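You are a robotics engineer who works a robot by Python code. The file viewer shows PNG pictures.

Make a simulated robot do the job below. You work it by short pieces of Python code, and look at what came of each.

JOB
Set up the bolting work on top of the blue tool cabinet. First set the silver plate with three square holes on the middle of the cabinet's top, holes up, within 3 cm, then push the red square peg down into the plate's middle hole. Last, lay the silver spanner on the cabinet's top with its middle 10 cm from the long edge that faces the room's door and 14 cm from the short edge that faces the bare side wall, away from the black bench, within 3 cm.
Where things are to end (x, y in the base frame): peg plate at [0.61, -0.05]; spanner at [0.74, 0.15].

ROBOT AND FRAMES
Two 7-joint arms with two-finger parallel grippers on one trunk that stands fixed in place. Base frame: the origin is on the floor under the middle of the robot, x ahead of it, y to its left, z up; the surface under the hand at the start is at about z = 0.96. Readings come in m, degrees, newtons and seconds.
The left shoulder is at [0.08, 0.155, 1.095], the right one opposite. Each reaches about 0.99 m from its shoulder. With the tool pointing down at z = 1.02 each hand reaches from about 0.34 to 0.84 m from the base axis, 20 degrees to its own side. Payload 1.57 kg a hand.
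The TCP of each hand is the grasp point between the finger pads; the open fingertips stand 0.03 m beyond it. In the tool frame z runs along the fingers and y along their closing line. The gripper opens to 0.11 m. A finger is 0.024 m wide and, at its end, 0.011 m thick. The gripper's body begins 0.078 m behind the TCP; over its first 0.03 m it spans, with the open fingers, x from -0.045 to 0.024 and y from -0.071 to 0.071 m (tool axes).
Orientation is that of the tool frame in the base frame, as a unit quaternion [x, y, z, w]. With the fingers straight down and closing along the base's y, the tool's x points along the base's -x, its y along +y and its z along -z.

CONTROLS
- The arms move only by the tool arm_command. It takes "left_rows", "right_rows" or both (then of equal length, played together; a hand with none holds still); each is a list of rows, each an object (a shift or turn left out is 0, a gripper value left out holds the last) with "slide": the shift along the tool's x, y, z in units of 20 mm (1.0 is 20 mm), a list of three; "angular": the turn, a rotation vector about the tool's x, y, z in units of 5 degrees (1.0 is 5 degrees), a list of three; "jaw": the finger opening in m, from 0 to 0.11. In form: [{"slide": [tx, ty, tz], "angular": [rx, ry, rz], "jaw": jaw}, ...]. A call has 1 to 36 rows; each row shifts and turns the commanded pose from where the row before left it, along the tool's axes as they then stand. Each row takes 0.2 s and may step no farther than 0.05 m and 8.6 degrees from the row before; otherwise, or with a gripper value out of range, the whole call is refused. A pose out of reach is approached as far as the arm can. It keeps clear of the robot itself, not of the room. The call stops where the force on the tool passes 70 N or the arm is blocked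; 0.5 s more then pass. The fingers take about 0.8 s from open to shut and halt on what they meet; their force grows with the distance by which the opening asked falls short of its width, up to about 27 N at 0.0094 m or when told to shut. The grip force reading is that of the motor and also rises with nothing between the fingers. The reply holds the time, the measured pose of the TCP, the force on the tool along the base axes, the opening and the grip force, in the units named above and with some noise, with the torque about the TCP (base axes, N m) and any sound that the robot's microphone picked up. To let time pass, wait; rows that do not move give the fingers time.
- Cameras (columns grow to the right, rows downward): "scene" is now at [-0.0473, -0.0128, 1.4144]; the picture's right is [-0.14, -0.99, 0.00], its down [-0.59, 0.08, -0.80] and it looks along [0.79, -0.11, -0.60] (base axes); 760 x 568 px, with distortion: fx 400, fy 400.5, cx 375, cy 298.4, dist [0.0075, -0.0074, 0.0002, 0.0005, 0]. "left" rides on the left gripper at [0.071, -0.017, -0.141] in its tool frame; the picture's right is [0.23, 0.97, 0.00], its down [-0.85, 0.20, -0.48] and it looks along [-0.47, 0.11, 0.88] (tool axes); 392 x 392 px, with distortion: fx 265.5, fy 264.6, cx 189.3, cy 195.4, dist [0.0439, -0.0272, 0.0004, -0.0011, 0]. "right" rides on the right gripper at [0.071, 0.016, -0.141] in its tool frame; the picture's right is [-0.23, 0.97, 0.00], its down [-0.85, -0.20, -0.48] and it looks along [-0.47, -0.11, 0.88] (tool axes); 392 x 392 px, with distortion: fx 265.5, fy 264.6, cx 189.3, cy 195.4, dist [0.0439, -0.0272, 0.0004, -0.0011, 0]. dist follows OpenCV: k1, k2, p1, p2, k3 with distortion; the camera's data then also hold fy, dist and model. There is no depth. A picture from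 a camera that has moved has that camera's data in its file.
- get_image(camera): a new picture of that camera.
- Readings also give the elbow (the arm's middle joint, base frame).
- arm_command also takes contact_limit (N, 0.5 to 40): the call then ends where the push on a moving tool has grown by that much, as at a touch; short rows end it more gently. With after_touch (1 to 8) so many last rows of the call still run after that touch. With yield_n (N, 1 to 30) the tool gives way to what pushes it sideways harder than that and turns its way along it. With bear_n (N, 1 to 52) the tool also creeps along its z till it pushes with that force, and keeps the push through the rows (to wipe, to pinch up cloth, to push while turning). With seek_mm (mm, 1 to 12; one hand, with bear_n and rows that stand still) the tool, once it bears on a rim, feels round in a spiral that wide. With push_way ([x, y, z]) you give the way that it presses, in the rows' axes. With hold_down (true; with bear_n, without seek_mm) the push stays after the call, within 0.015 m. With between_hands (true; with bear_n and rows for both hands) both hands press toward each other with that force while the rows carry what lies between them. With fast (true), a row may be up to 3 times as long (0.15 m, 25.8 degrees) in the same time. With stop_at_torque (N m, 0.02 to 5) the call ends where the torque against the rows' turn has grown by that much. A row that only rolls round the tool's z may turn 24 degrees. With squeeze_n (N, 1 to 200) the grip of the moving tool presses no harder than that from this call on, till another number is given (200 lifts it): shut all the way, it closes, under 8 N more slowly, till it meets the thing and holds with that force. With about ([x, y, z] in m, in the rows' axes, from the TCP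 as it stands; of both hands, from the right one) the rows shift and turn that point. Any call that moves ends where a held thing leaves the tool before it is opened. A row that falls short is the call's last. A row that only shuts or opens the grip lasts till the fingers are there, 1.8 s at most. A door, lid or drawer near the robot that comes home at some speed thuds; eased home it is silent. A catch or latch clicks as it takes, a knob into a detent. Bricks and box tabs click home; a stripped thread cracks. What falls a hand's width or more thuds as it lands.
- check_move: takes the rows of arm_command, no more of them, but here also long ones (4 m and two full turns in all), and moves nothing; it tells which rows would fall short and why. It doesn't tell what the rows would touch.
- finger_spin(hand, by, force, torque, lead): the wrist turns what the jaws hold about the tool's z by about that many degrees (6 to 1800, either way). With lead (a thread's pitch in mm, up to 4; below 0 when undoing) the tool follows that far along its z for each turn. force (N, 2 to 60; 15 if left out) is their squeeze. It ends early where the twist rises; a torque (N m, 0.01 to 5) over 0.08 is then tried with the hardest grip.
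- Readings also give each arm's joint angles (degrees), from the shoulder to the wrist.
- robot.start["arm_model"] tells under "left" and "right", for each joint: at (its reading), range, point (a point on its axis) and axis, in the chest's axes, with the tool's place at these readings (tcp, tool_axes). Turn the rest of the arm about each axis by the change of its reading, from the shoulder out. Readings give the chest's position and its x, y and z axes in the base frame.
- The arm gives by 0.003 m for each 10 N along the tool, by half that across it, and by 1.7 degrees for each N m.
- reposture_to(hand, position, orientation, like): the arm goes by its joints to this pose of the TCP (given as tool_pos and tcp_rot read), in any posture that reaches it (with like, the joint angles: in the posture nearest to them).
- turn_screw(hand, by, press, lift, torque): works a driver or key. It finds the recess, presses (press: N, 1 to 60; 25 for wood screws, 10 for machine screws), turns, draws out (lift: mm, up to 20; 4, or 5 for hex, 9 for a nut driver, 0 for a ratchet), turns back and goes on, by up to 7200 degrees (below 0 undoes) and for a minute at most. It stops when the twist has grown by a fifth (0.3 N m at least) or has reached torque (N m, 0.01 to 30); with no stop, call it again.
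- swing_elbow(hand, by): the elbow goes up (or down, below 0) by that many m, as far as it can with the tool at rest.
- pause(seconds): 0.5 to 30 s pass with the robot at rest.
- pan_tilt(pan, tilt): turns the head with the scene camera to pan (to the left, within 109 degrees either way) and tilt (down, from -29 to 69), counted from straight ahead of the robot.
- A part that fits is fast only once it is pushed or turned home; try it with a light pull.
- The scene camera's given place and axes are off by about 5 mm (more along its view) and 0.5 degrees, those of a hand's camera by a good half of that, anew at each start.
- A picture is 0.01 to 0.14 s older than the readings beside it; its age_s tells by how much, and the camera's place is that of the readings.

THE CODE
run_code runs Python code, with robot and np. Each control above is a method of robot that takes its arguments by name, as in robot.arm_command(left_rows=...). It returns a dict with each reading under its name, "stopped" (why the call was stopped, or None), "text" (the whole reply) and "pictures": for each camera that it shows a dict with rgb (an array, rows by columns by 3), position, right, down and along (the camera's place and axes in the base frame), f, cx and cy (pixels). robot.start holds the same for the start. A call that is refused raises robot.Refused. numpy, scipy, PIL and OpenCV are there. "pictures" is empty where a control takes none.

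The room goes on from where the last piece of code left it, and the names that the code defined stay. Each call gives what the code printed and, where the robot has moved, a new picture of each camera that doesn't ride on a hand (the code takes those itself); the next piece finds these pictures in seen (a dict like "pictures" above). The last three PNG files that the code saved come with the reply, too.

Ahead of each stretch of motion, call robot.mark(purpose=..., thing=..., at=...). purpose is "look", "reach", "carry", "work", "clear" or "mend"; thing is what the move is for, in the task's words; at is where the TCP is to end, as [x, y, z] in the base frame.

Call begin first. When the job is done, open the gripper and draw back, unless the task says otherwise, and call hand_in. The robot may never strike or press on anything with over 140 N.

Request:
begin()

```text
The code runs in /workdir/runs/start0.
clock: 0.0
left_tool_pos: [0.5571, 0.177, 1.2178]
left_tcp_rot: [0.0, 1.0, 0.0, -0.001]
left_force: [0.1, 0.1, -1.0]
left_ft_torque: [0.01, -0.02, 0.0]
left_gripper_width: 0.1103
left_grip_force: 0.0
left_joint angles: [-7.0, 12.9, -3.3, 84.7, -8.5, 83.0, 4.9]
left_elbow: [0.2051, 0.2027, 1.4679]
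right_tool_pos: [0.4372, -0.2683, 1.279]
right_tcp_rot: [0.0, 1.0, 0.0, -0.001]
right_force: [0.1, -0.5, -0.1]
right_ft_torque: [-0.01, -0.02, -0.02]
right_gripper_width: 0.1098
right_grip_force: 0.1
right_joint angles: [7.4, -4.3, 0.3, 92.9, -9.1, 90.2, -7.3]
right_elbow: [0.089, -0.2176, 1.4809]
chest position: [0.0828, -0.0, 1.0941]
chest axes: [[1.0, 0.0004, -0.0026], [-0.0004, 1.0, 0.0002], [0.0026, -0.0002, 1.0]]
head pan, tilt: [-8.0, 36.6]
at 0 s; pictures: scene
```

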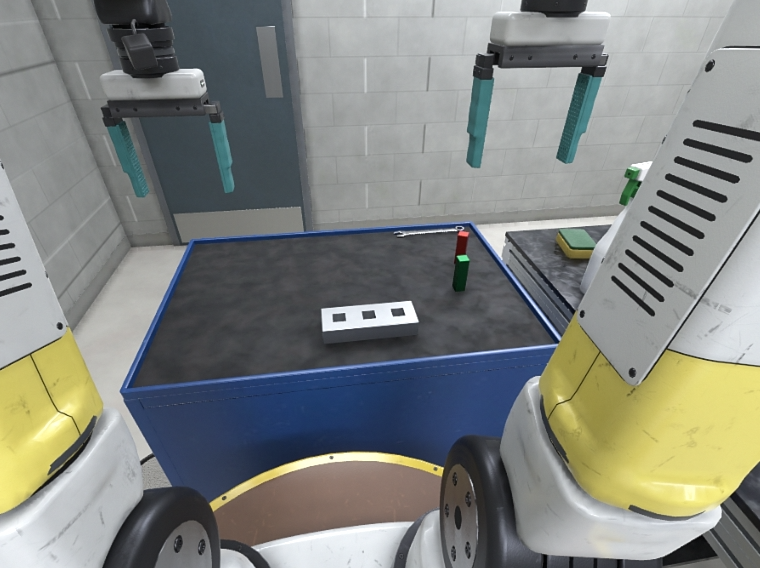

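```python
import cv2, numpy as np
from PIL import Image
print(robot.start.keys())
print(robot.start['arm_model'])
P={}
for c in ['scene','left','right']:
    r=robot.get_image(camera=c)
    p=r['pictures'][c]; P[c]=p
    print(c,{k:v for k,v in p.items() if k!='rgb'})
s=P['scene']['rgb']
Image.fromarray(s[200:400,300:580]).resize((1400,1000),Image.BICUBIC).save('a.png')
Image.fromarray(P['left']['rgb']).resize((784,784),Image.BICUBIC).save('b.png')
Image.fromarray(P['right']['rgb']).resize((784,784),Image.BICUBIC).save('c.png')
```

```text
dict_keys(['stopped', 'text', 'clock', 'left_tool_pos', 'left_tcp_rot', 'left_force', 'left_ft_torque', 'left_gripper_width', 'left_grip_force', 'left_joint angles', 'left_elbow', 'right_tool_pos', 'right_tcp_rot', 'right_force', 'right_ft_torque', 'right_gripper_width', 'right_grip_force', 'right_joint angles', 'right_elbow', 'chest position', 'chest axes', 'head pan, tilt', 'pictures', 'arm_model'])
{'left': {'at': [-7.03, 12.87, -3.33, 84.69, -8.48, 83.05, 4.86], 'range': [[-129.0, 129.0], [-84.0, 118.0], [-147.0, 147.0], [2.0, 147.0], [-164.0, 164.0], [-115.0, 115.0], [-172.0, 172.0]], 'point': [[-0.0024, 0.1313, -0.1478], [-0.0028, 0.1552, 0.0003], [0.0229, 0.1703, 0.1141], [0.1205, 0.2019, 0.3717], [0.2355, 0.1979, 0.3965], [0.4696, 0.1781, 0.3689], [0.4699, 0.178, 0.2989]], 'axis': [[-0.0025, 0.1595, 0.9872], [0.1227, 0.9798, -0.158], [-0.2187, -0.1286, -0.9673], [0.0662, 0.987, -0.1462], [-0.9896, 0.0837, 0.1169], [0.0843, 0.9964, 0.0002], [-0.0041, 0.0001, 1.0]], 'slides': [False, False, False, False, False, False, False], 'tcp': [0.4706, 0.178, 0.1259], 'tool_axes': [[-1.0, -0.0003, -0.0041], [-0.0003, 1.0, -0.0001], [0.0041, -0.0001, -1.0]]}, 'right': {'at': [7.41, -4.27, 0.31, 92.86, -9.06, 90.18, -7.25], 'range': [[-129.0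, 129.0], [-84.0, 118.0], [-147.0, 147.0], [2.0, 147.0], [-164.0, 164.0], [-115.0, 115.0], [-172.0, 172.0]], 'point': [[-0.0024, -0.1309, -0.1477], [-0.0028, -0.1548, 0.0003], [-0.0118, -0.1724, 0.1163], [0.0054, -0.2185, 0.3892], [0.1148, -0.2385, 0.428], [0.3494, -0.2683, 0.4297], [0.3497, -0.2683, 0.3597]], 'axis': [[0.0025, 0.1591, -0.9872], [0.1285, 0.979, 0.1581], [-0.0763, -0.1492, 0.9858], [0.1232, 0.9798, 0.1578], [0.992, -0.1259, 0.0072], [0.1259, 0.992, 0.0003], [0.0041, -0.0002, -1.0]], 'slides': [False, False, False, False, False, False, False], 'tcp': [0.3504, -0.2683, 0.1867], 'tool_axes': [[-1.0, -0.0003, -0.0041], [-0.0003, 1.0, -0.0002], [0.0041, -0.0002, -1.0]]}}
scene {'position': array([-0.0473, -0.0128,  1.4144]), 'right': array([-1.394e-01, -9.902e-01,  2.000e-04]), 'down': array([-0.592 ,  0.0832, -0.8016]), 'along': array([ 0.7938, -0.1119, -0.5978]), 'f': 400.0, 'cx': 375.0, 'cy': 298.4, 'fy': 400.5, 'dist': array([ 0.0075, -0.0074,  0.0002,  0.0005,  0.    ]), 'model': 'radial', 'age_s': 0.026}
left {'position': array([0.485 , 0.1611, 1.3589]), 'right': array([-2.258e-01,  9.742e-01,  6.000e-04]), 'down': array([0.8563, 0.1982, 0.4768]), 'along': array([ 0.4644,  0.1083, -0.879 ]), 'f': 265.5, 'cx': 189.3, 'cy': 195.4, 'fy': 264.6, 'dist': array([ 0.0439, -0.0272,  0.0004, -0.0011,  0.    ]), 'model': 'radial', 'age_s': 0.031}
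right {'position': array([ 0.3668, -0.2533,  1.4201]), 'right': array([ 0.2248,  0.9744, -0.0014]), 'down': array([ 0.8565, -0.1969,  0.4772]), 'along': array([ 0.4648, -0.1085, -0.8788]), 'f': 265.5, 'cx': 189.3, 'cy': 195.4, 'fy': 264.6, 'dist': array([ 0.0439, -0.0272,  0.0004, -0.0011,  0.    ]), 'model': 'radial', 'age_s': 0.048}
at 0 s; pictures: a.png, b.png, c.png
```

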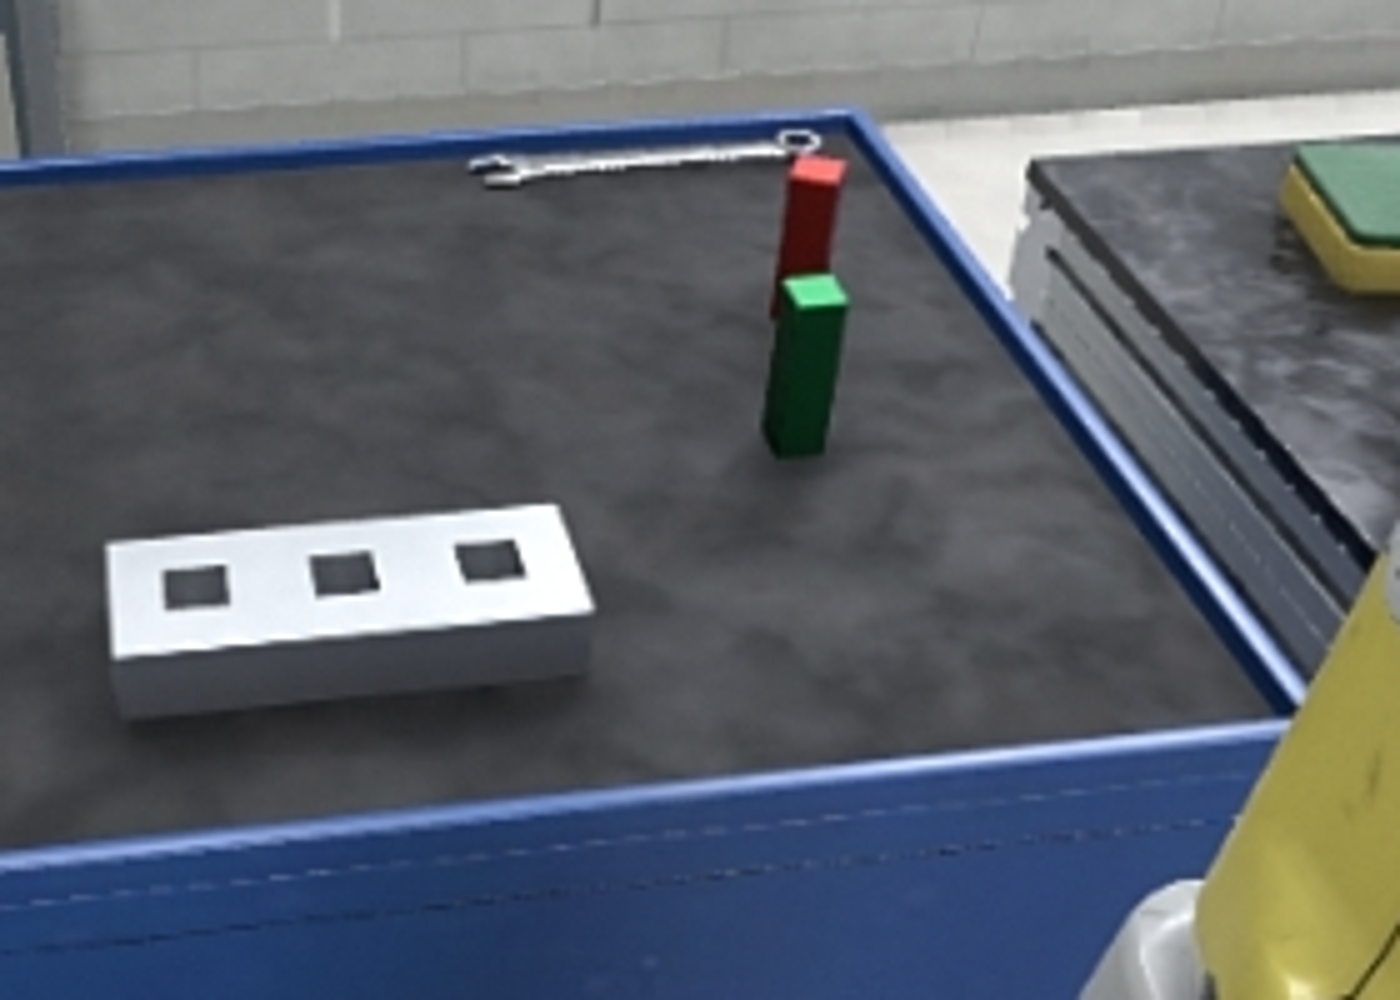

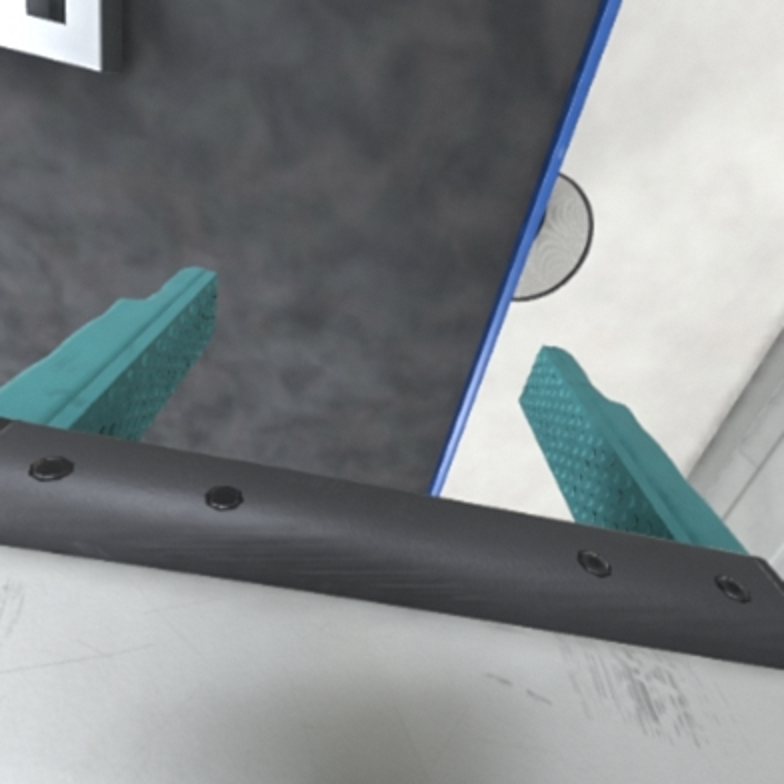

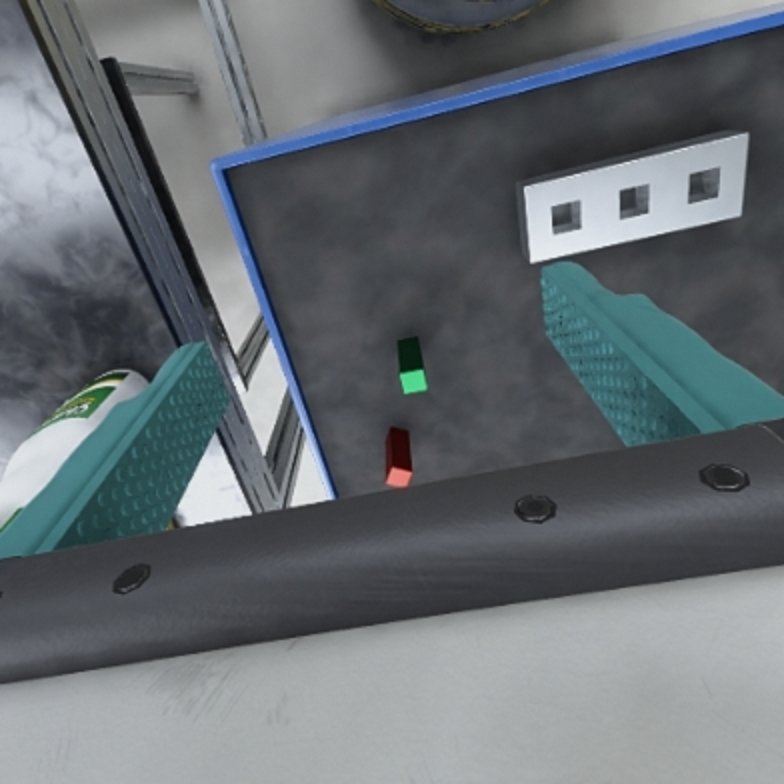

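```python
from scipy.spatial.transform import Rotation as Rot, Slerp
from scipy.optimize import least_squares
np.set_printoptions(precision=4,suppress=True)
def KD(p): return np.array([[p['f'],0,p['cx']],[0,p['fy'],p['cy']],[0,0,1.]]),np.array(p['dist'],float)
def camR(p):
    M=np.array([p['right'],p['down'],p['along']],float); u,s,v=np.linalg.svd(M); return u@v
def ray(p,uv):
    K,D=KD(p); n=cv2.undistortPoints(np.array([[uv]],float),K,D)[0,0]
    d=camR(p).T@np.array([n[0],n[1],1]); return np.array(p['position']),d/np.linalg.norm(d)
def onz(p,uv,z):
    o,d=ray(p,uv); return o+d*(z-o[2])/d[2]
def proj(p,X):
    K,D=KD(p); X=np.atleast_2d(np.array(X,float)); c=(X-p['position'])@camR(p).T
    return cv2.projectPoints(c,np.zeros(3),np.zeros(3),K,D)[0][:,0]
def tri(obs):
    A=np.zeros((3,3));b=np.zeros(3);rs=[]
    for p,uv in obs:
        o,d=ray(p,uv); M=np.eye(3)-np.outer(d,d);A+=M;b+=M@o;rs.append((o,M))
    X=np.linalg.solve(A,b); return X,[round(float(np.linalg.norm(M@(X-o))),4) for o,M in rs]
def crop(p,x0,y0,x1,y1,k,name,pts=None,gam=1.0,grid=True,lines=None):
    im=p['rgb'][y0:y1,x0:x1]
    im=(255*(im/255.)**gam).astype(np.uint8)
    im=cv2.resize(im,None,fx=k,fy=k,interpolation=cv2.INTER_CUBIC)
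    f=lambda u,v:(int(round((u-x0+.5)*k-.5)),int(round((v-y0+.5)*k-.5)))
    if grid:
        st=10 if k>=6 else 20
        for u in range((x0//st+1)*st,x1,st):
            a=f(u,y0);cv2.line(im,(a[0],0),(a[0],8),(255,255,0),1);cv2.putText(im,str(u),(a[0]-12,20),0,.4,(255,255,0),1)
        for v in range((y0//st+1)*st,y1,st):
            a=f(x0,v);cv2.line(im,(0,a[1]),(8,a[1]),(255,255,0),1);cv2.putText(im,str(v),(10,a[1]+4),0,.4,(255,255,0),1)
    if pts is not None:
        for u,v in pts: cv2.drawMarker(im,f(u,v),(255,0,255),cv2.MARKER_CROSS,9,1)
    if lines is not None:
        for L in lines:
            for a,b in zip(L[:-1],L[1:]): cv2.line(im,f(*a),f(*b),(255,0,255),1,cv2.LINE_AA)
    Image.fromarray(im).save(name)
S=P['scene'];Rr=P['right'];L=P['left']
sc=lambda u,v:(300+(u+.5)/5-.5,200+(v+.5)/5-.5)
h=lambda u,v:((u+.5)/2-.5,(v+.5)/2-.5)
for n,a,b in [('far left',sc(106,544),h(742,215)),('far right',sc(556,504),h(530,263)),('near right',sc(595,609),h(524,185)),('near left',sc(112,659),h(749,132)),('green top',sc(815,290),h(413,381)),('red top',sc(818,169),h(398,477)),('mid hole',sc(344,573),h(634,201))]:
    print(n,*tri([(S,a),(Rr,b)]))
print(tri([(S,sc(106,544)),(Rr,h(742,215)),(L,h(102,70))]))
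for uv in [(122,391),(191,240),(471,222),(559,343)]:
    print(onz(S,uv,0.97))
print(onz(Rr,h(213,160),.97))
crop(S,310,290,430,355,10,'a.png',gam=.7)
crop(S,385,215,485,300,12,'b.png',gam=.7)
crop(Rr,170,50,392,260,5,'c.png',gam=.7)
```

```text
far left [0.5074 0.0042 0.9849] [0.0, 0.0]
far right [ 0.5091 -0.1574  0.983 ] [0.0017, 0.0017]
near right [ 0.447  -0.1572  0.9859] [0.0017, 0.0017]
near left [0.4475 0.0042 0.9841] [0.0, 0.0]
green top [ 0.575  -0.2701  1.0231] [0.0025, 0.0025]
red top [ 0.6731 -0.3037  1.0208] [0.0027, 0.0027]
mid hole [ 0.4778 -0.0764  0.9858] [0.0011, 0.0011]
(array([0.506 , 0.0019, 0.9882]), [0.0028, 0.0004, 0.0028])
[0.3757 0.2897 0.97  ]
[0.8249 0.2932 0.97  ]
[ 0.8248 -0.3775  0.97  ]
[ 0.3824 -0.3734  0.97  ]
[ 0.3771 -0.388   0.97  ]
at 0 s; pictures: a.png, b.png, c.png
```

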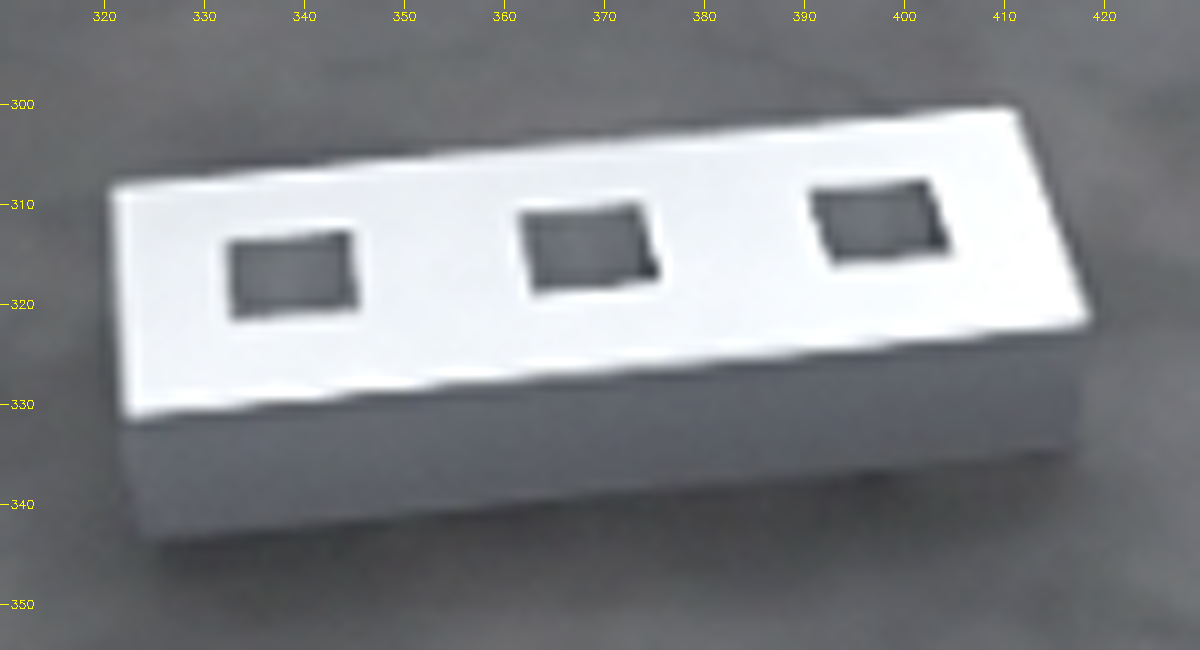

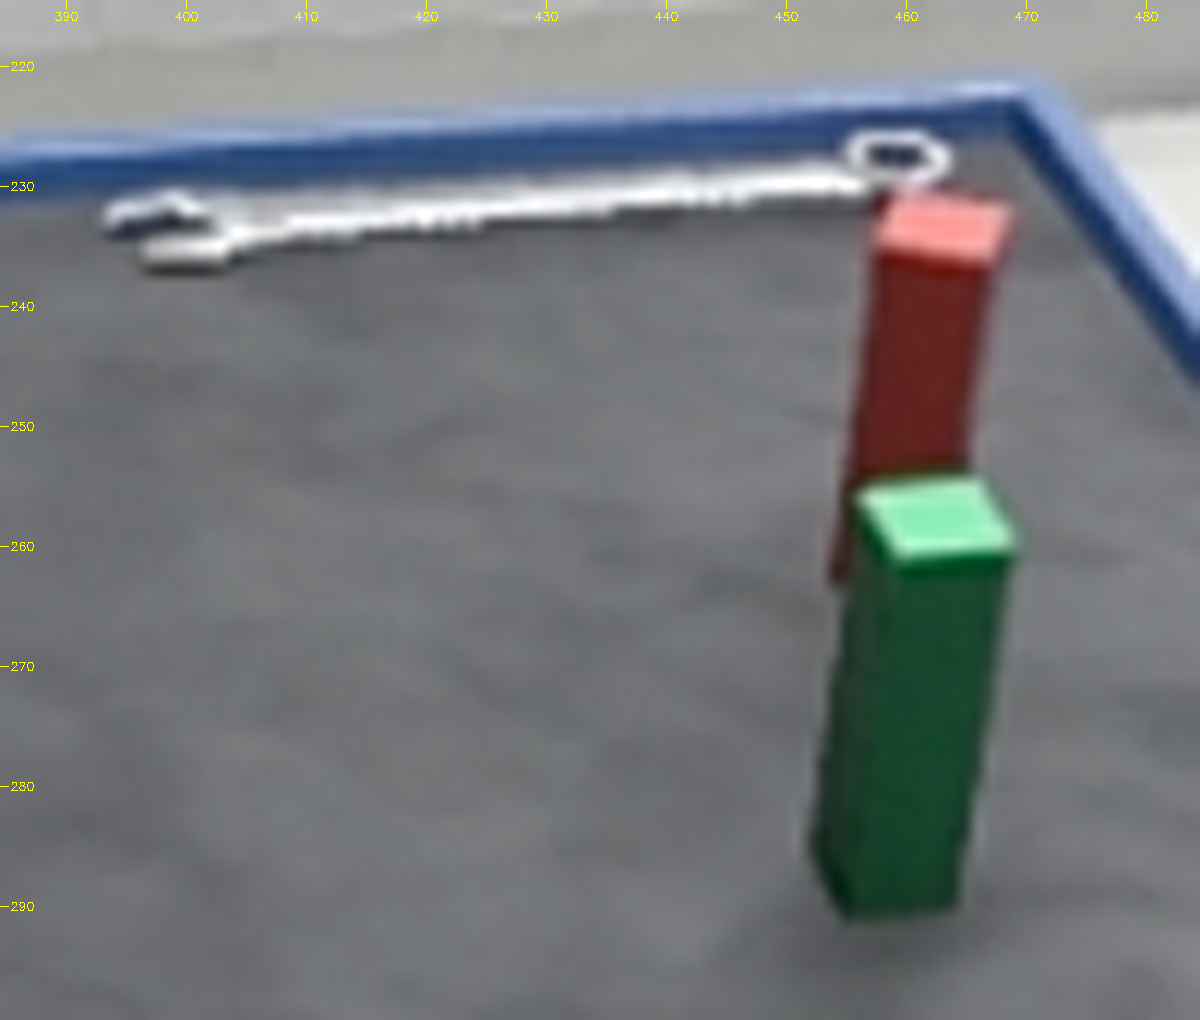

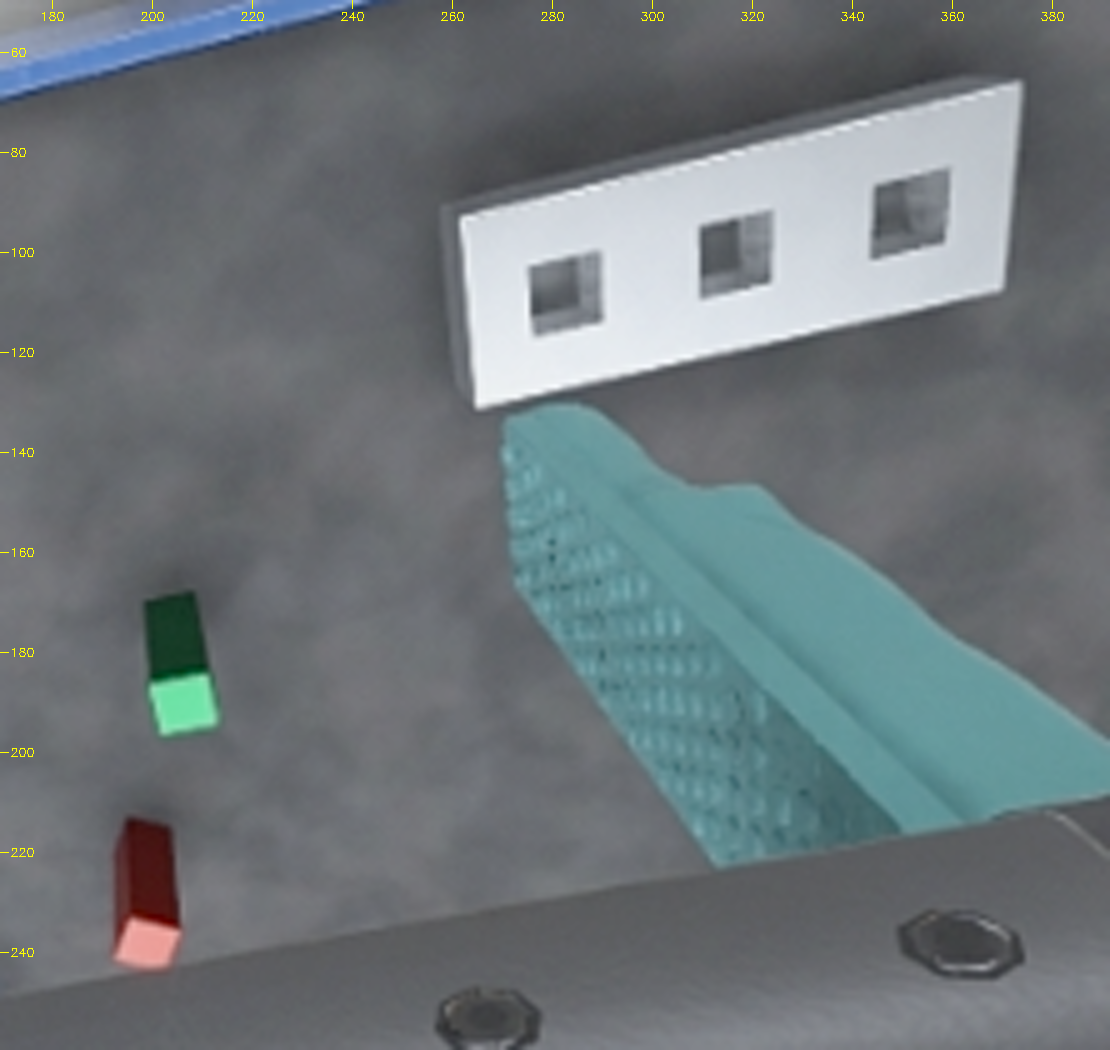

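```python
for uv,z in [((398,234),.96),((405,234),.96),((430,231.5),.96),((455,229.7),.96),((459,227.5),.965),((430,227.7),.956),((324,343.5),.956),((417,334.5),.956),((455.5,291),.956),((464,290),.956)]: print(uv,onz(S,uv,z))
print('red top',[onz(Rr,uv,1.025) for uv in [(195.6,232.8),(205.6,235.3),(203,243.7),(192.4,242)]])
print('red top',[onz(S,uv,1.025) for uv in [(457.3,234.9),(467,236.3),(469,231.8),(459.6,230.6)]])
print('green bottom',tri([(S,(455.5,291)),(Rr,(208,167.8))]),tri([(S,(464,290)),(Rr,(198.3,169.8))]))
R0=Rot.from_quat([0,1,0,0])
def ori(yaw,lean=(0,0,0)): return Rot.from_rotvec(np.radians(lean))*Rot.from_euler('z',yaw,degrees=True)*R0
last=robot.start
def pose(hand,r=None):
    r=r or last; return np.array(r[hand+'_tool_pos'],float),Rot.from_quat(r[hand+'_tcp_rot'])
def torows(p,R,ps,Rs,jaws=None):
    rows=[]
    for i,(q,Q) in enumerate(zip(ps,Rs)):
        row={'slide':(R.inv().apply(np.array(q)-p)/.02).tolist(),'angular':(np.degrees((R.inv()*Q).as_rotvec())/5).tolist()}
        if jaws is not None and jaws[i] is not None: row['jaw']=float(jaws[i])
        rows.append(row);p,R=np.array(q),Q
    return rows
def chk(hand,wps):
    p,R=pose(hand); r=robot.check_move(**{hand+'_rows':torows(p,R,[w[0] for w in wps],[w[1] for w in wps])}); print(r['text'])
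chk('right',[((.478,-.076,1.09),ori(90)),((.478,-.076,.993),ori(90)),((.61,-.05,1.0),ori(90)),((.61,-.05,1.1),ori(90)),((.673,-.304,1.1),ori(65)),((.673,-.304,1.025),ori(65)),((.61,-.05,1.1),ori(90)),((.80,-.27,1.06),ori(90)),((.80,-.27,.99),ori(90)),((.74,.15,1.06),ori(90)),((.74,.15,.99),ori(90))])
```

```text
(398, 234) [ 0.8064 -0.1893  0.96  ]
(405, 234) [ 0.804  -0.2061  0.96  ]
(430, 231.5) [ 0.8082 -0.2693  0.96  ]
(455, 229.7) [ 0.8089 -0.3327  0.96  ]
(459, 227.5) [ 0.8095 -0.3424  0.965 ]
(430, 227.7) [ 0.8358 -0.2766  0.956 ]
(324, 343.5) [0.4489 0.003  0.956 ]
(417, 334.5) [ 0.4493 -0.1553  0.956 ]
(455.5, 291) [ 0.5634 -0.2586  0.956 ]
(464, 290) [ 0.5644 -0.2762  0.956 ]
red top [array([ 0.6546, -0.3084,  1.025 ]), array([ 0.6642, -0.2917,  1.025 ]), array([ 0.6823, -0.3003,  1.025 ]), array([ 0.674 , -0.3188,  1.025 ])]
red top [array([ 0.6632, -0.2847,  1.025 ]), array([ 0.6545, -0.3025,  1.025 ]), array([ 0.6731, -0.3131,  1.025 ]), array([ 0.6811, -0.2953,  1.025 ])]
green bottom (array([ 0.5643, -0.2612,  0.9542]), [0.0021, 0.0021]) (array([ 0.5644, -0.2793,  0.9545]), [0.0028, 0.0028])
right hand would fall short: row 8, 9, 10 (row 8: the arm is stretched; short by 0.019 m and 0.0 degrees; another posture of the arm reaches the last pose)
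at 0 s; pictures: scene
```

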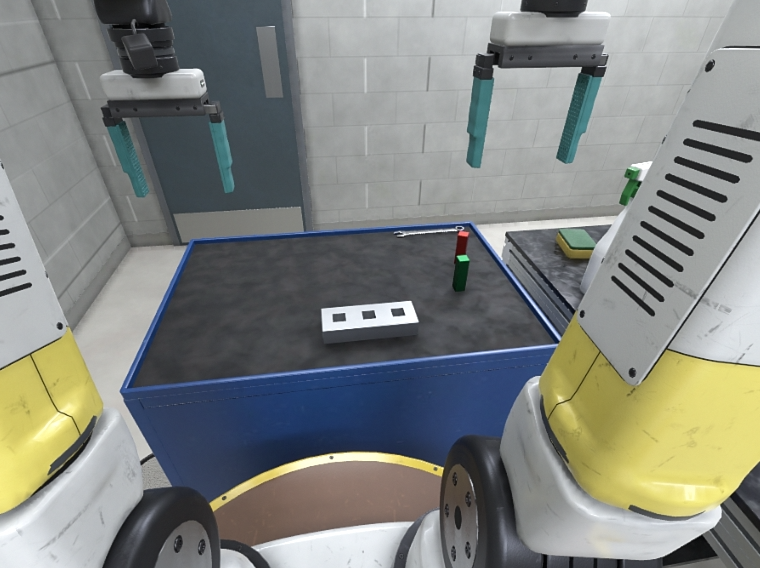

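```python
from scipy.special import comb
cmd={'right':pose('right'),'left':pose('left')}
jawnow={'right':.11,'left':.11}
def rounded(pts,rad):
    pts=[np.array(p,float) for p in pts]; out=[pts[0]]
    for i in range(1,len(pts)-1):
        a,b,c=pts[i-1:i+2]; la,lc=np.linalg.norm(a-b),np.linalg.norm(c-b)
        ra=min(rad,la*.5);rc=min(rad,lc*.5)
        A=b+(a-b)/la*ra;C=b+(c-b)/lc*rc
        for t in np.linspace(0,1,15): out.append((1-t)**2*A+2*t*(1-t)*b+t*t*C)
    out.append(pts[-1]); return np.array(out)
def plan(hand,pts,Rend=None,jaw=None,vmax=.035,wmax=7.5,rad=.05,rot_span=(0,1),jaw_span=(0,.8),nmin=3):
    p,R=cmd[hand]; Rend=Rend if Rend is not None else R
    C=rounded([p]+list(pts),rad); s=np.r_[0,np.cumsum(np.linalg.norm(np.diff(C,axis=0),axis=1))]
    rv=(R.inv()*Rend).as_rotvec()
    def prof(t,a=.28):
        t=np.clip(t,0,1);v=1/(1-a)
        return np.where(t<a,v*t*t/(2*a),np.where(t>1-a,1-v*(1-t)**2/(2*a),v*(t-a/2)))
    for n in range(nmin,37):
        t=np.arange(0,n+1)/n; u=prof(t); w=prof((t-rot_span[0])/(rot_span[1]-rot_span[0]))
        if np.diff(u).max()*s[-1]<=vmax and np.diff(w).max()*np.degrees(np.linalg.norm(rv))<=wmax: break
    ps=np.array([np.interp(u*s[-1],s,C[:,k]) for k in range(3)]).T[1:]
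    Rs=[R*Rot.from_rotvec(rv*x) for x in w[1:]]
    js=None
    if jaw is not None:
        js=[];cur=jawnow[hand]
        for x in t[1:]:
            j=jawnow[hand]+(jaw-jawnow[hand])*np.clip((x-jaw_span[0])/(jaw_span[1]-jaw_span[0]),0,1)
            if abs(j-jaw)<.004: j=jaw
            elif abs(j-cur)<.004: j=cur
            cur=j; js.append(j)
    return torows(p,R,ps,Rs,js),(ps[-1],Rs[-1])
def show(r,hand='right'):
    print('stopped',r['stopped'],'clock',r['clock'])
    for k in ['tool_pos','tcp_rot','force','ft_torque','gripper_width','grip_force','joint angles','elbow']: print(' ',k,r[hand+'_'+k])
    known=('left_','right_','chest','head','clock')
    ex=[l for l in r['text'].split('\n') if not l.startswith(known)]
    if ex: print(ex)
def go(hand,pts,Rend=None,jaw=None,opts={},**k):
    global last
    rows,end=plan(hand,pts,Rend,jaw,**k)
    last=robot.arm_command(**{hand+'_rows':rows},**opts)
    cmd[hand]=end if last['stopped'] is None else pose(hand)
    if jaw is not None: jawnow[hand]=jaw
    print(len(rows),'rows');show(last,hand)
    p,R=pose(hand);print('  err',p-end[0],np.degrees((R*end[1].inv()).as_rotvec()))
    return last
def grip(hand,w,**opts):
    global last
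    last=robot.arm_command(**{hand+'_rows':[{'jaw':w}]},**opts); jawnow[hand]=w; show(last,hand)
def pic(c):
    r=robot.get_image(camera=c); return r['pictures'][c]
robot.mark(purpose='reach',thing='silver plate with three square holes',at=[.478,-.077,.992])
go('right',[(.478,-.077,1.16),(.478,-.077,1.075)],ori(90),jaw=.09,rad=.1,rot_span=(0,.95))
R1=pic('right'); crop(R1,0,0,392,392,3,'a.png')
print({k:v for k,v in R1.items() if k!='rgb'})
```

```text
18 rows
stopped None clock 4.8
  tool_pos [0.4776, -0.0777, 1.0758]
  tcp_rot [0.708, -0.706, -0.001, 0.001]
  force [0.8, 0.0, 0.2]
  ft_torque [-0.01, -0.02, -0.04]
  gripper_width 0.09
  grip_force 0.1
  joint angles [-4.2, 9.9, 13.1, 115.8, -13.0, 58.0, -65.8]
  elbow [0.1829, -0.1987, 1.4735]
["right joints allow a turn about the tool's z of: [240.0, -110.0]"]
  err [-0.0004 -0.0007  0.0008] [-0.      0.1621  0.1621]
{'position': array([ 0.4615, -0.1494,  1.2172]), 'right': array([-0.9744,  0.2251,  0.002 ]), 'down': array([0.1987, 0.8558, 0.4777]), 'along': array([ 0.1058,  0.4659, -0.8785]), 'f': 265.5, 'cx': 189.3, 'cy': 195.4, 'fy': 264.6, 'dist': array([ 0.0439, -0.0272,  0.0004, -0.0011,  0.    ]), 'model': 'radial', 'age_s': 0.051}
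at 5 s; pictures: scene, a.png
```

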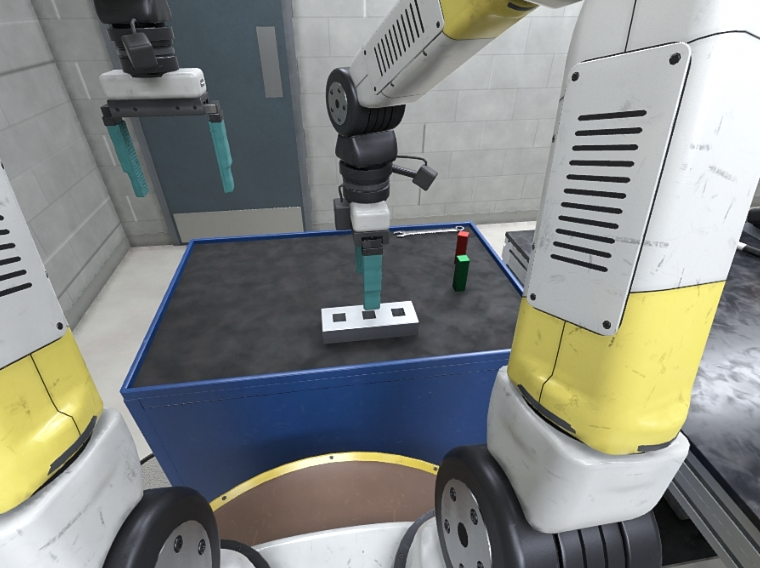

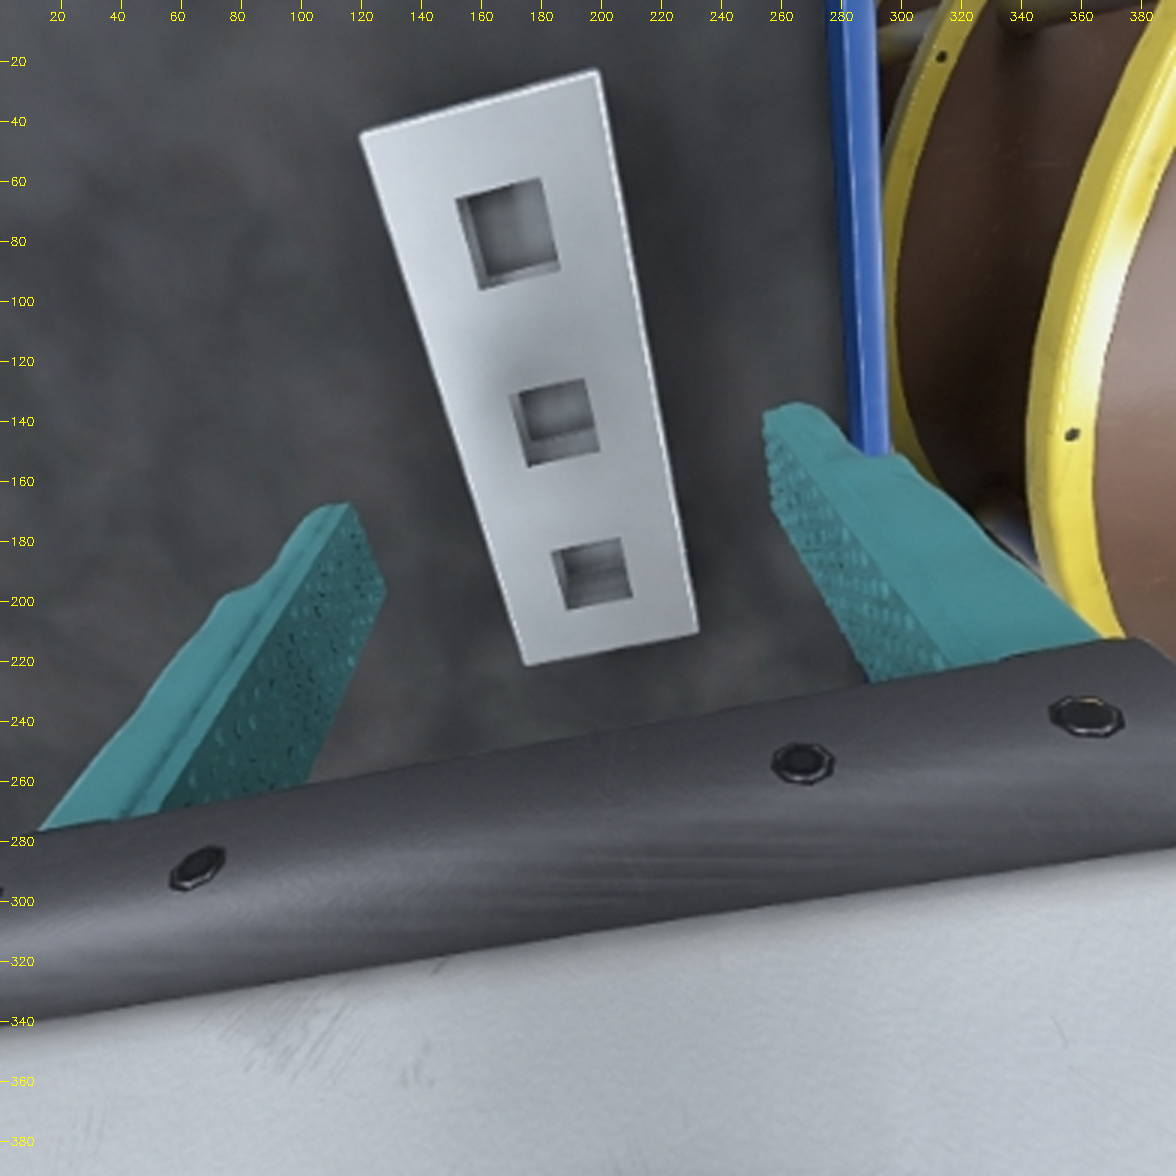

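```python
from scipy.ndimage import map_coordinates, gaussian_filter1d
def gray(p): return p['rgb'].astype(float).mean(2)
def refine_quad(g,q,w=2.5,it=2,sign=0):
    q=np.array(q,float)
    for _ in range(it):
        lines=[];c=q.mean(0)
        for i in range(4):
            a,b=q[i],q[(i+1)%4];d=b-a;l=np.linalg.norm(d);d/=l;n=np.array([-d[1],d[0]])
            if n@(a-c)<0:n=-n
            pts=[];s=np.arange(-w,w+.01,.1)
            for t in np.linspace(.18,.82,max(5,int(l))):
                xy=a+(b-a)*t+s[:,None]*n
                v=map_coordinates(g,[xy[:,1],xy[:,0]],order=3,mode='nearest',prefilter=False)
                gr=np.gradient(v);gr=np.abs(gr) if sign==0 else gr*sign
                k=np.argmax(gr);m=np.clip(gr-.5*gr[k],0,None)*(np.abs(s-s[k])<1.6)
                if m.sum()>0: pts.append((xy*m[:,None]).sum(0)/m.sum())
            vx,vy,x0,y0=cv2.fitLine(np.array(pts,np.float32),cv2.DIST_HUBER,0,.01,.01).ravel()
            lines.append(np.cross([x0,y0,1.],[x0+vx*50,y0+vy*50,1.]))
        q=np.array([(lambda x:x[:2]/x[2])(np.cross(lines[i-1],lines[i])) for i in range(4)])
    return q
SQ=np.array([[1,1],[1,-1],[-1,-1],[-1,1.]])/2
def plate_pts(x,y,z,yaw,W=.06,Ln=.16,hs=.0215,pitch=.05):
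    q=[SQ*[W,Ln]]+[SQ*hs+[0,k*pitch] for k in(-1,0,1)]
    q=np.vstack(q);c,s=np.cos(np.radians(yaw)),np.sin(np.radians(yaw))
    return np.c_[q@np.array([[c,s],[-s,c]])+[x,y],np.full(16,z)]
def plate_obs(p,corners):
    g=gray(p);q=refine_quad(g,corners,sign=-1)
    M=plate_pts(0,0,0,0)[:,:2]
    H=cv2.getPerspectiveTransform(M[:4].astype(np.float32),q.astype(np.float32))
    u=cv2.perspectiveTransform(M[None],H)[0]
    return np.vstack([q]+[refine_quad(g,u[4*k:4*k+4],w=2,sign=1) for k in(1,2,3)])
t3=lambda u,v:((u+.5)/3-.5,(v+.5)/3-.5)
oS=plate_obs(S,[sc(106,544),sc(556,504),sc(595,609),sc(112,659)])
o0=plate_obs(Rr,[h(742,215),h(530,263),h(524,185),h(749,132)])
o1=plate_obs(R1,[t3(525,665),t3(359,135),t3(598,68),t3(699,631)])
for i in range(16): print(i,*tri([(Rr,o0[i]),(R1,o1[i])]),*tri([(S,oS[i]),(R1,o1[i])]))
def corr(p,c):
    q=dict(p);M=camR(p);q['position']=np.array(p['position'])+M.T@c[:3];M2=(M.T@Rot.from_rotvec(c[3:6]).as_matrix()).T
    q['right'],q['down'],q['along']=M2;return q
def res(x):
    X=plate_pts(*x[:8]);cr=x[8:14];cs=x[14:20]
    return np.r_[((proj(corr(Rr,cr),X)-o0)/.4).ravel(),((proj(corr(R1,cr),X)-o1)/.4).ravel(),((proj(corr(S,cs),X)-oS)/.4).ravel(),cr[:3]/.002,cr[3:]/.004,cs[:3]/.004,cs[3:]/.007]
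f=least_squares(res,np.r_[.478,-.077,.986,0,.06,.16,.0215,.05,np.zeros(12)],x_scale=.001)
print(f.x,f.cost);print(np.sqrt(np.diag(np.linalg.inv(f.jac.T@f.jac))))
```

```text
0 [0.5198 0.0254 0.9472] [0.0002, 0.0002] [0.5126 0.0039 0.9813] [0.0006, 0.0006]
1 [ 0.5062 -0.1631  0.9974] [0.0028, 0.0028] [ 0.5135 -0.1612  0.9803] [0.0041, 0.0041]
2 [ 0.448  -0.1624  0.9928] [0.0031, 0.0031] [ 0.4507 -0.1611  0.9819] [0.0041, 0.0041]
3 [0.4494 0.0114 0.9704] [0.0007, 0.0007] [0.4501 0.0037 0.9822] [0.0007, 0.0007]
4 [ 0.4892 -0.1218  0.9918] [0.0028, 0.0028] [ 0.494  -0.119   0.9802] [0.0033, 0.0033]
5 [ 0.4888 -0.144   0.9938] [0.003, 0.003] [ 0.4941 -0.1416  0.981 ] [0.0038, 0.0038]
6 [ 0.4666 -0.1438  0.9945] [0.0031, 0.0031] [ 0.4705 -0.1416  0.9829] [0.0041, 0.0041]
7 [ 0.4674 -0.1211  0.9905] [0.0028, 0.0028] [ 0.4706 -0.1191  0.9827] [0.0032, 0.0032]
8 [ 0.4925 -0.0649  0.9756] [0.0024, 0.0024] [ 0.4938 -0.0668  0.9811] [0.0023, 0.0023]
9 [ 0.4901 -0.0917  0.9879] [0.003, 0.003] [ 0.4941 -0.0894  0.9802] [0.0027, 0.0027]
10 [ 0.4679 -0.0909  0.9861] [0.0028, 0.0028] [ 0.4705 -0.0897  0.9817] [0.0026, 0.0026]
11 [ 0.4689 -0.066   0.9793] [0.0023, 0.0023] [ 0.4705 -0.0671  0.9825] [0.0022, 0.0022]
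12 [ 0.496  -0.0012  0.9578] [0.0012, 0.0012] [ 0.493  -0.0151  0.9814] [0.0008, 0.0008]
13 [ 0.4956 -0.0278  0.9615] [0.0018, 0.0018] [ 0.494  -0.0372  0.9809] [0.0016, 0.0016]
14 [ 0.4696 -0.0331  0.9733] [0.0019, 0.0019] [ 0.4702 -0.0376  0.9825] [0.0018, 0.0018]
15 [ 0.4705 -0.0064  0.9671] [0.0011, 0.0011] [ 0.4704 -0.0151  0.9825] [0.0013, 0.0013]
[ 0.4798 -0.0808  0.9939 -0.0666  0.0592  0.1593  0.0218  0.0502  0.0009
  0.0018  0.002  -0.004   0.001   0.0006  0.0017 -0.0042 -0.0004  0.0053
  0.0048  0.0018] 16.921080340043076
[0.0008 0.0008 0.0025 0.2185 0.0004 0.0009 0.0002 0.0003 0.0012 0.0013
 0.0017 0.0029 0.0029 0.0034 0.0029 0.003  0.0029 0.0045 0.0043 0.0035]
at 5 s; pictures: none, as the robot has not moved
```

```python
cr=f.x[8:14].copy();cs=f.x[14:20].copy()
robot.mark(purpose='reach',thing='silver plate with three square holes',at=[.480,-.0805,.999])
go('right',[(.480,-.0805,.999)],vmax=.022)
R2=pic('right')
if last['stopped'] is None and abs(last['right_force'][2])<4:
    grip('right',0.0)
R3=pic('right'); crop(R3,0,0,392,392,3,'a.png')
```

```text
5 rows
stopped None clock 6.2
  tool_pos [0.4787, -0.0806, 0.9999]
  tcp_rot [0.708, -0.706, -0.001, 0.001]
  force [0.2, -0.7, -0.7]
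  ft_torque [-0.03, 0.0, -0.03]
  gripper_width 0.09
  grip_force 0.1
  joint angles [-3.8, 16.2, 11.5, 121.6, -16.8, 46.1, -63.2]
  elbow [0.2217, -0.1968, 1.457]
["right joints allow a turn about the tool's z of: [290.0, -160.0]"]
  err [-0.0013 -0.0001  0.0009] [-0.      0.1621  0.1621]
stopped None clock 7.5
  tool_pos [0.4785, -0.0801, 1.0003]
  tcp_rot [0.709, -0.706, -0.001, 0.001]
  force [-0.1, 1.6, 2.2]
  ft_torque [-0.01, 0.07, -0.01]
  gripper_width 0.0616
  grip_force 27.1
  joint angles [-3.8, 16.1, 11.5, 121.8, -16.9, 45.9, -63.1]
  elbow [0.2243, -0.1975, 1.4596]
["right joints allow a turn about the tool's z of: [290.0, -160.0]"]
at 7 s; pictures: scene, a.png
```

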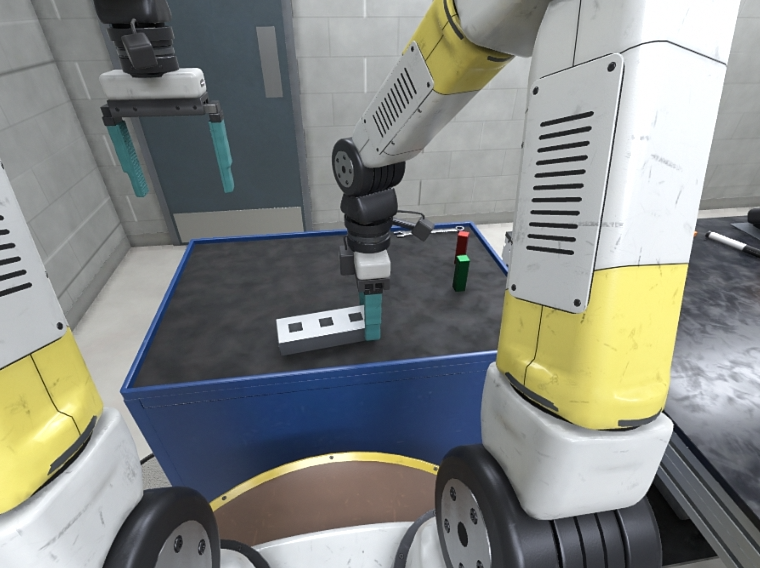

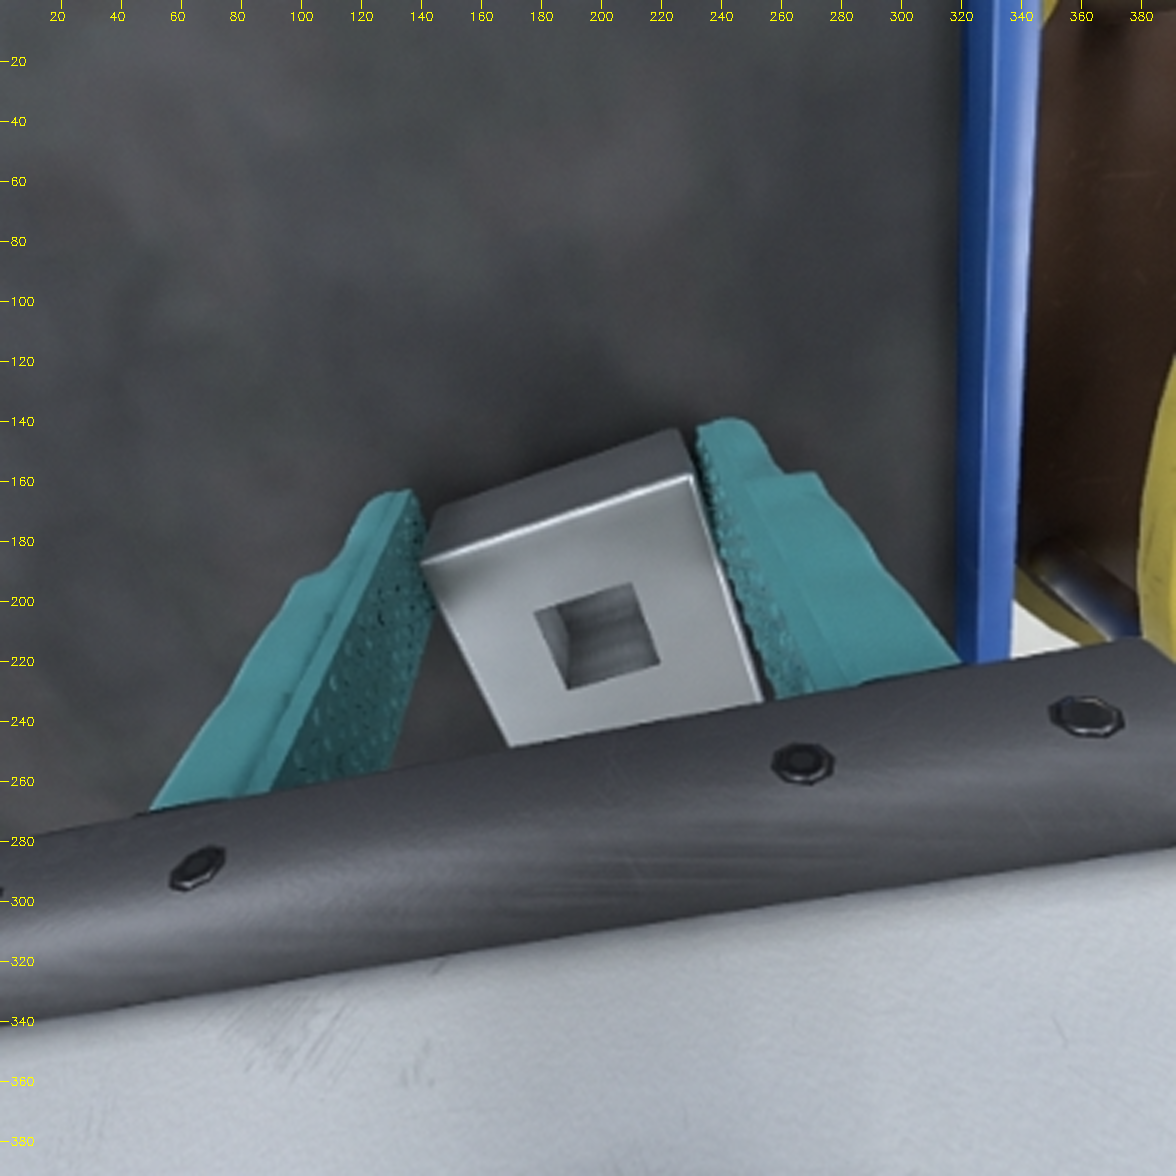

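```python
crop(R2,0,0,392,392,3,'a.png')
S1=pic('scene');crop(S1,260,270,410,370,8,'b.png',gam=.7)
L1=pic('left');crop(L1,0,0,200,150,5,'c.png',gam=.7)
print(last['text'])
```

```text
clock: 7.5
left_tool_pos: [0.5553, 0.1782, 1.2186]
left_tcp_rot: [0.0, 1.0, 0.0, -0.001]
left_force: [-0.2, 0.1, 0.4]
left_mean force: [-0.09, 0.11, 0.05]
left_ft_torque: [0.01, 0.0, 0.01]
left_gripper_width: 0.1103
left_grip_force: 0.2
left_joint angles: [-7.0, 12.9, -3.3, 84.6, -8.5, 83.2, 4.9]
left_elbow: [0.2051, 0.2027, 1.4679]
right_tool_pos: [0.4785, -0.0801, 1.0003]
right_tcp_rot: [0.709, -0.706, -0.001, 0.001]
right_force: [-0.1, 1.6, 2.2]
right_mean force: [-0.48, 0.49, 0.91]
right_ft_torque: [-0.01, 0.07, -0.01]
right_gripper_width: 0.0616
right_grip_force: 27.1
right_joint angles: [-3.8, 16.1, 11.5, 121.8, -16.9, 45.9, -63.1]
right_elbow: [0.2243, -0.1975, 1.4596]
right joints allow a turn about the tool's z of: [290.0, -160.0]
chest position: [0.0831, 0.0005, 1.0941]
chest axes: [[1.0, 0.0001, -0.0028], [-0.0001, 1.0, -0.0003], [0.0028, 0.0003, 1.0]]
head pan, tilt: [-8.0, 36.6]
at 7 s; pictures: a.png, b.png, c.png
```

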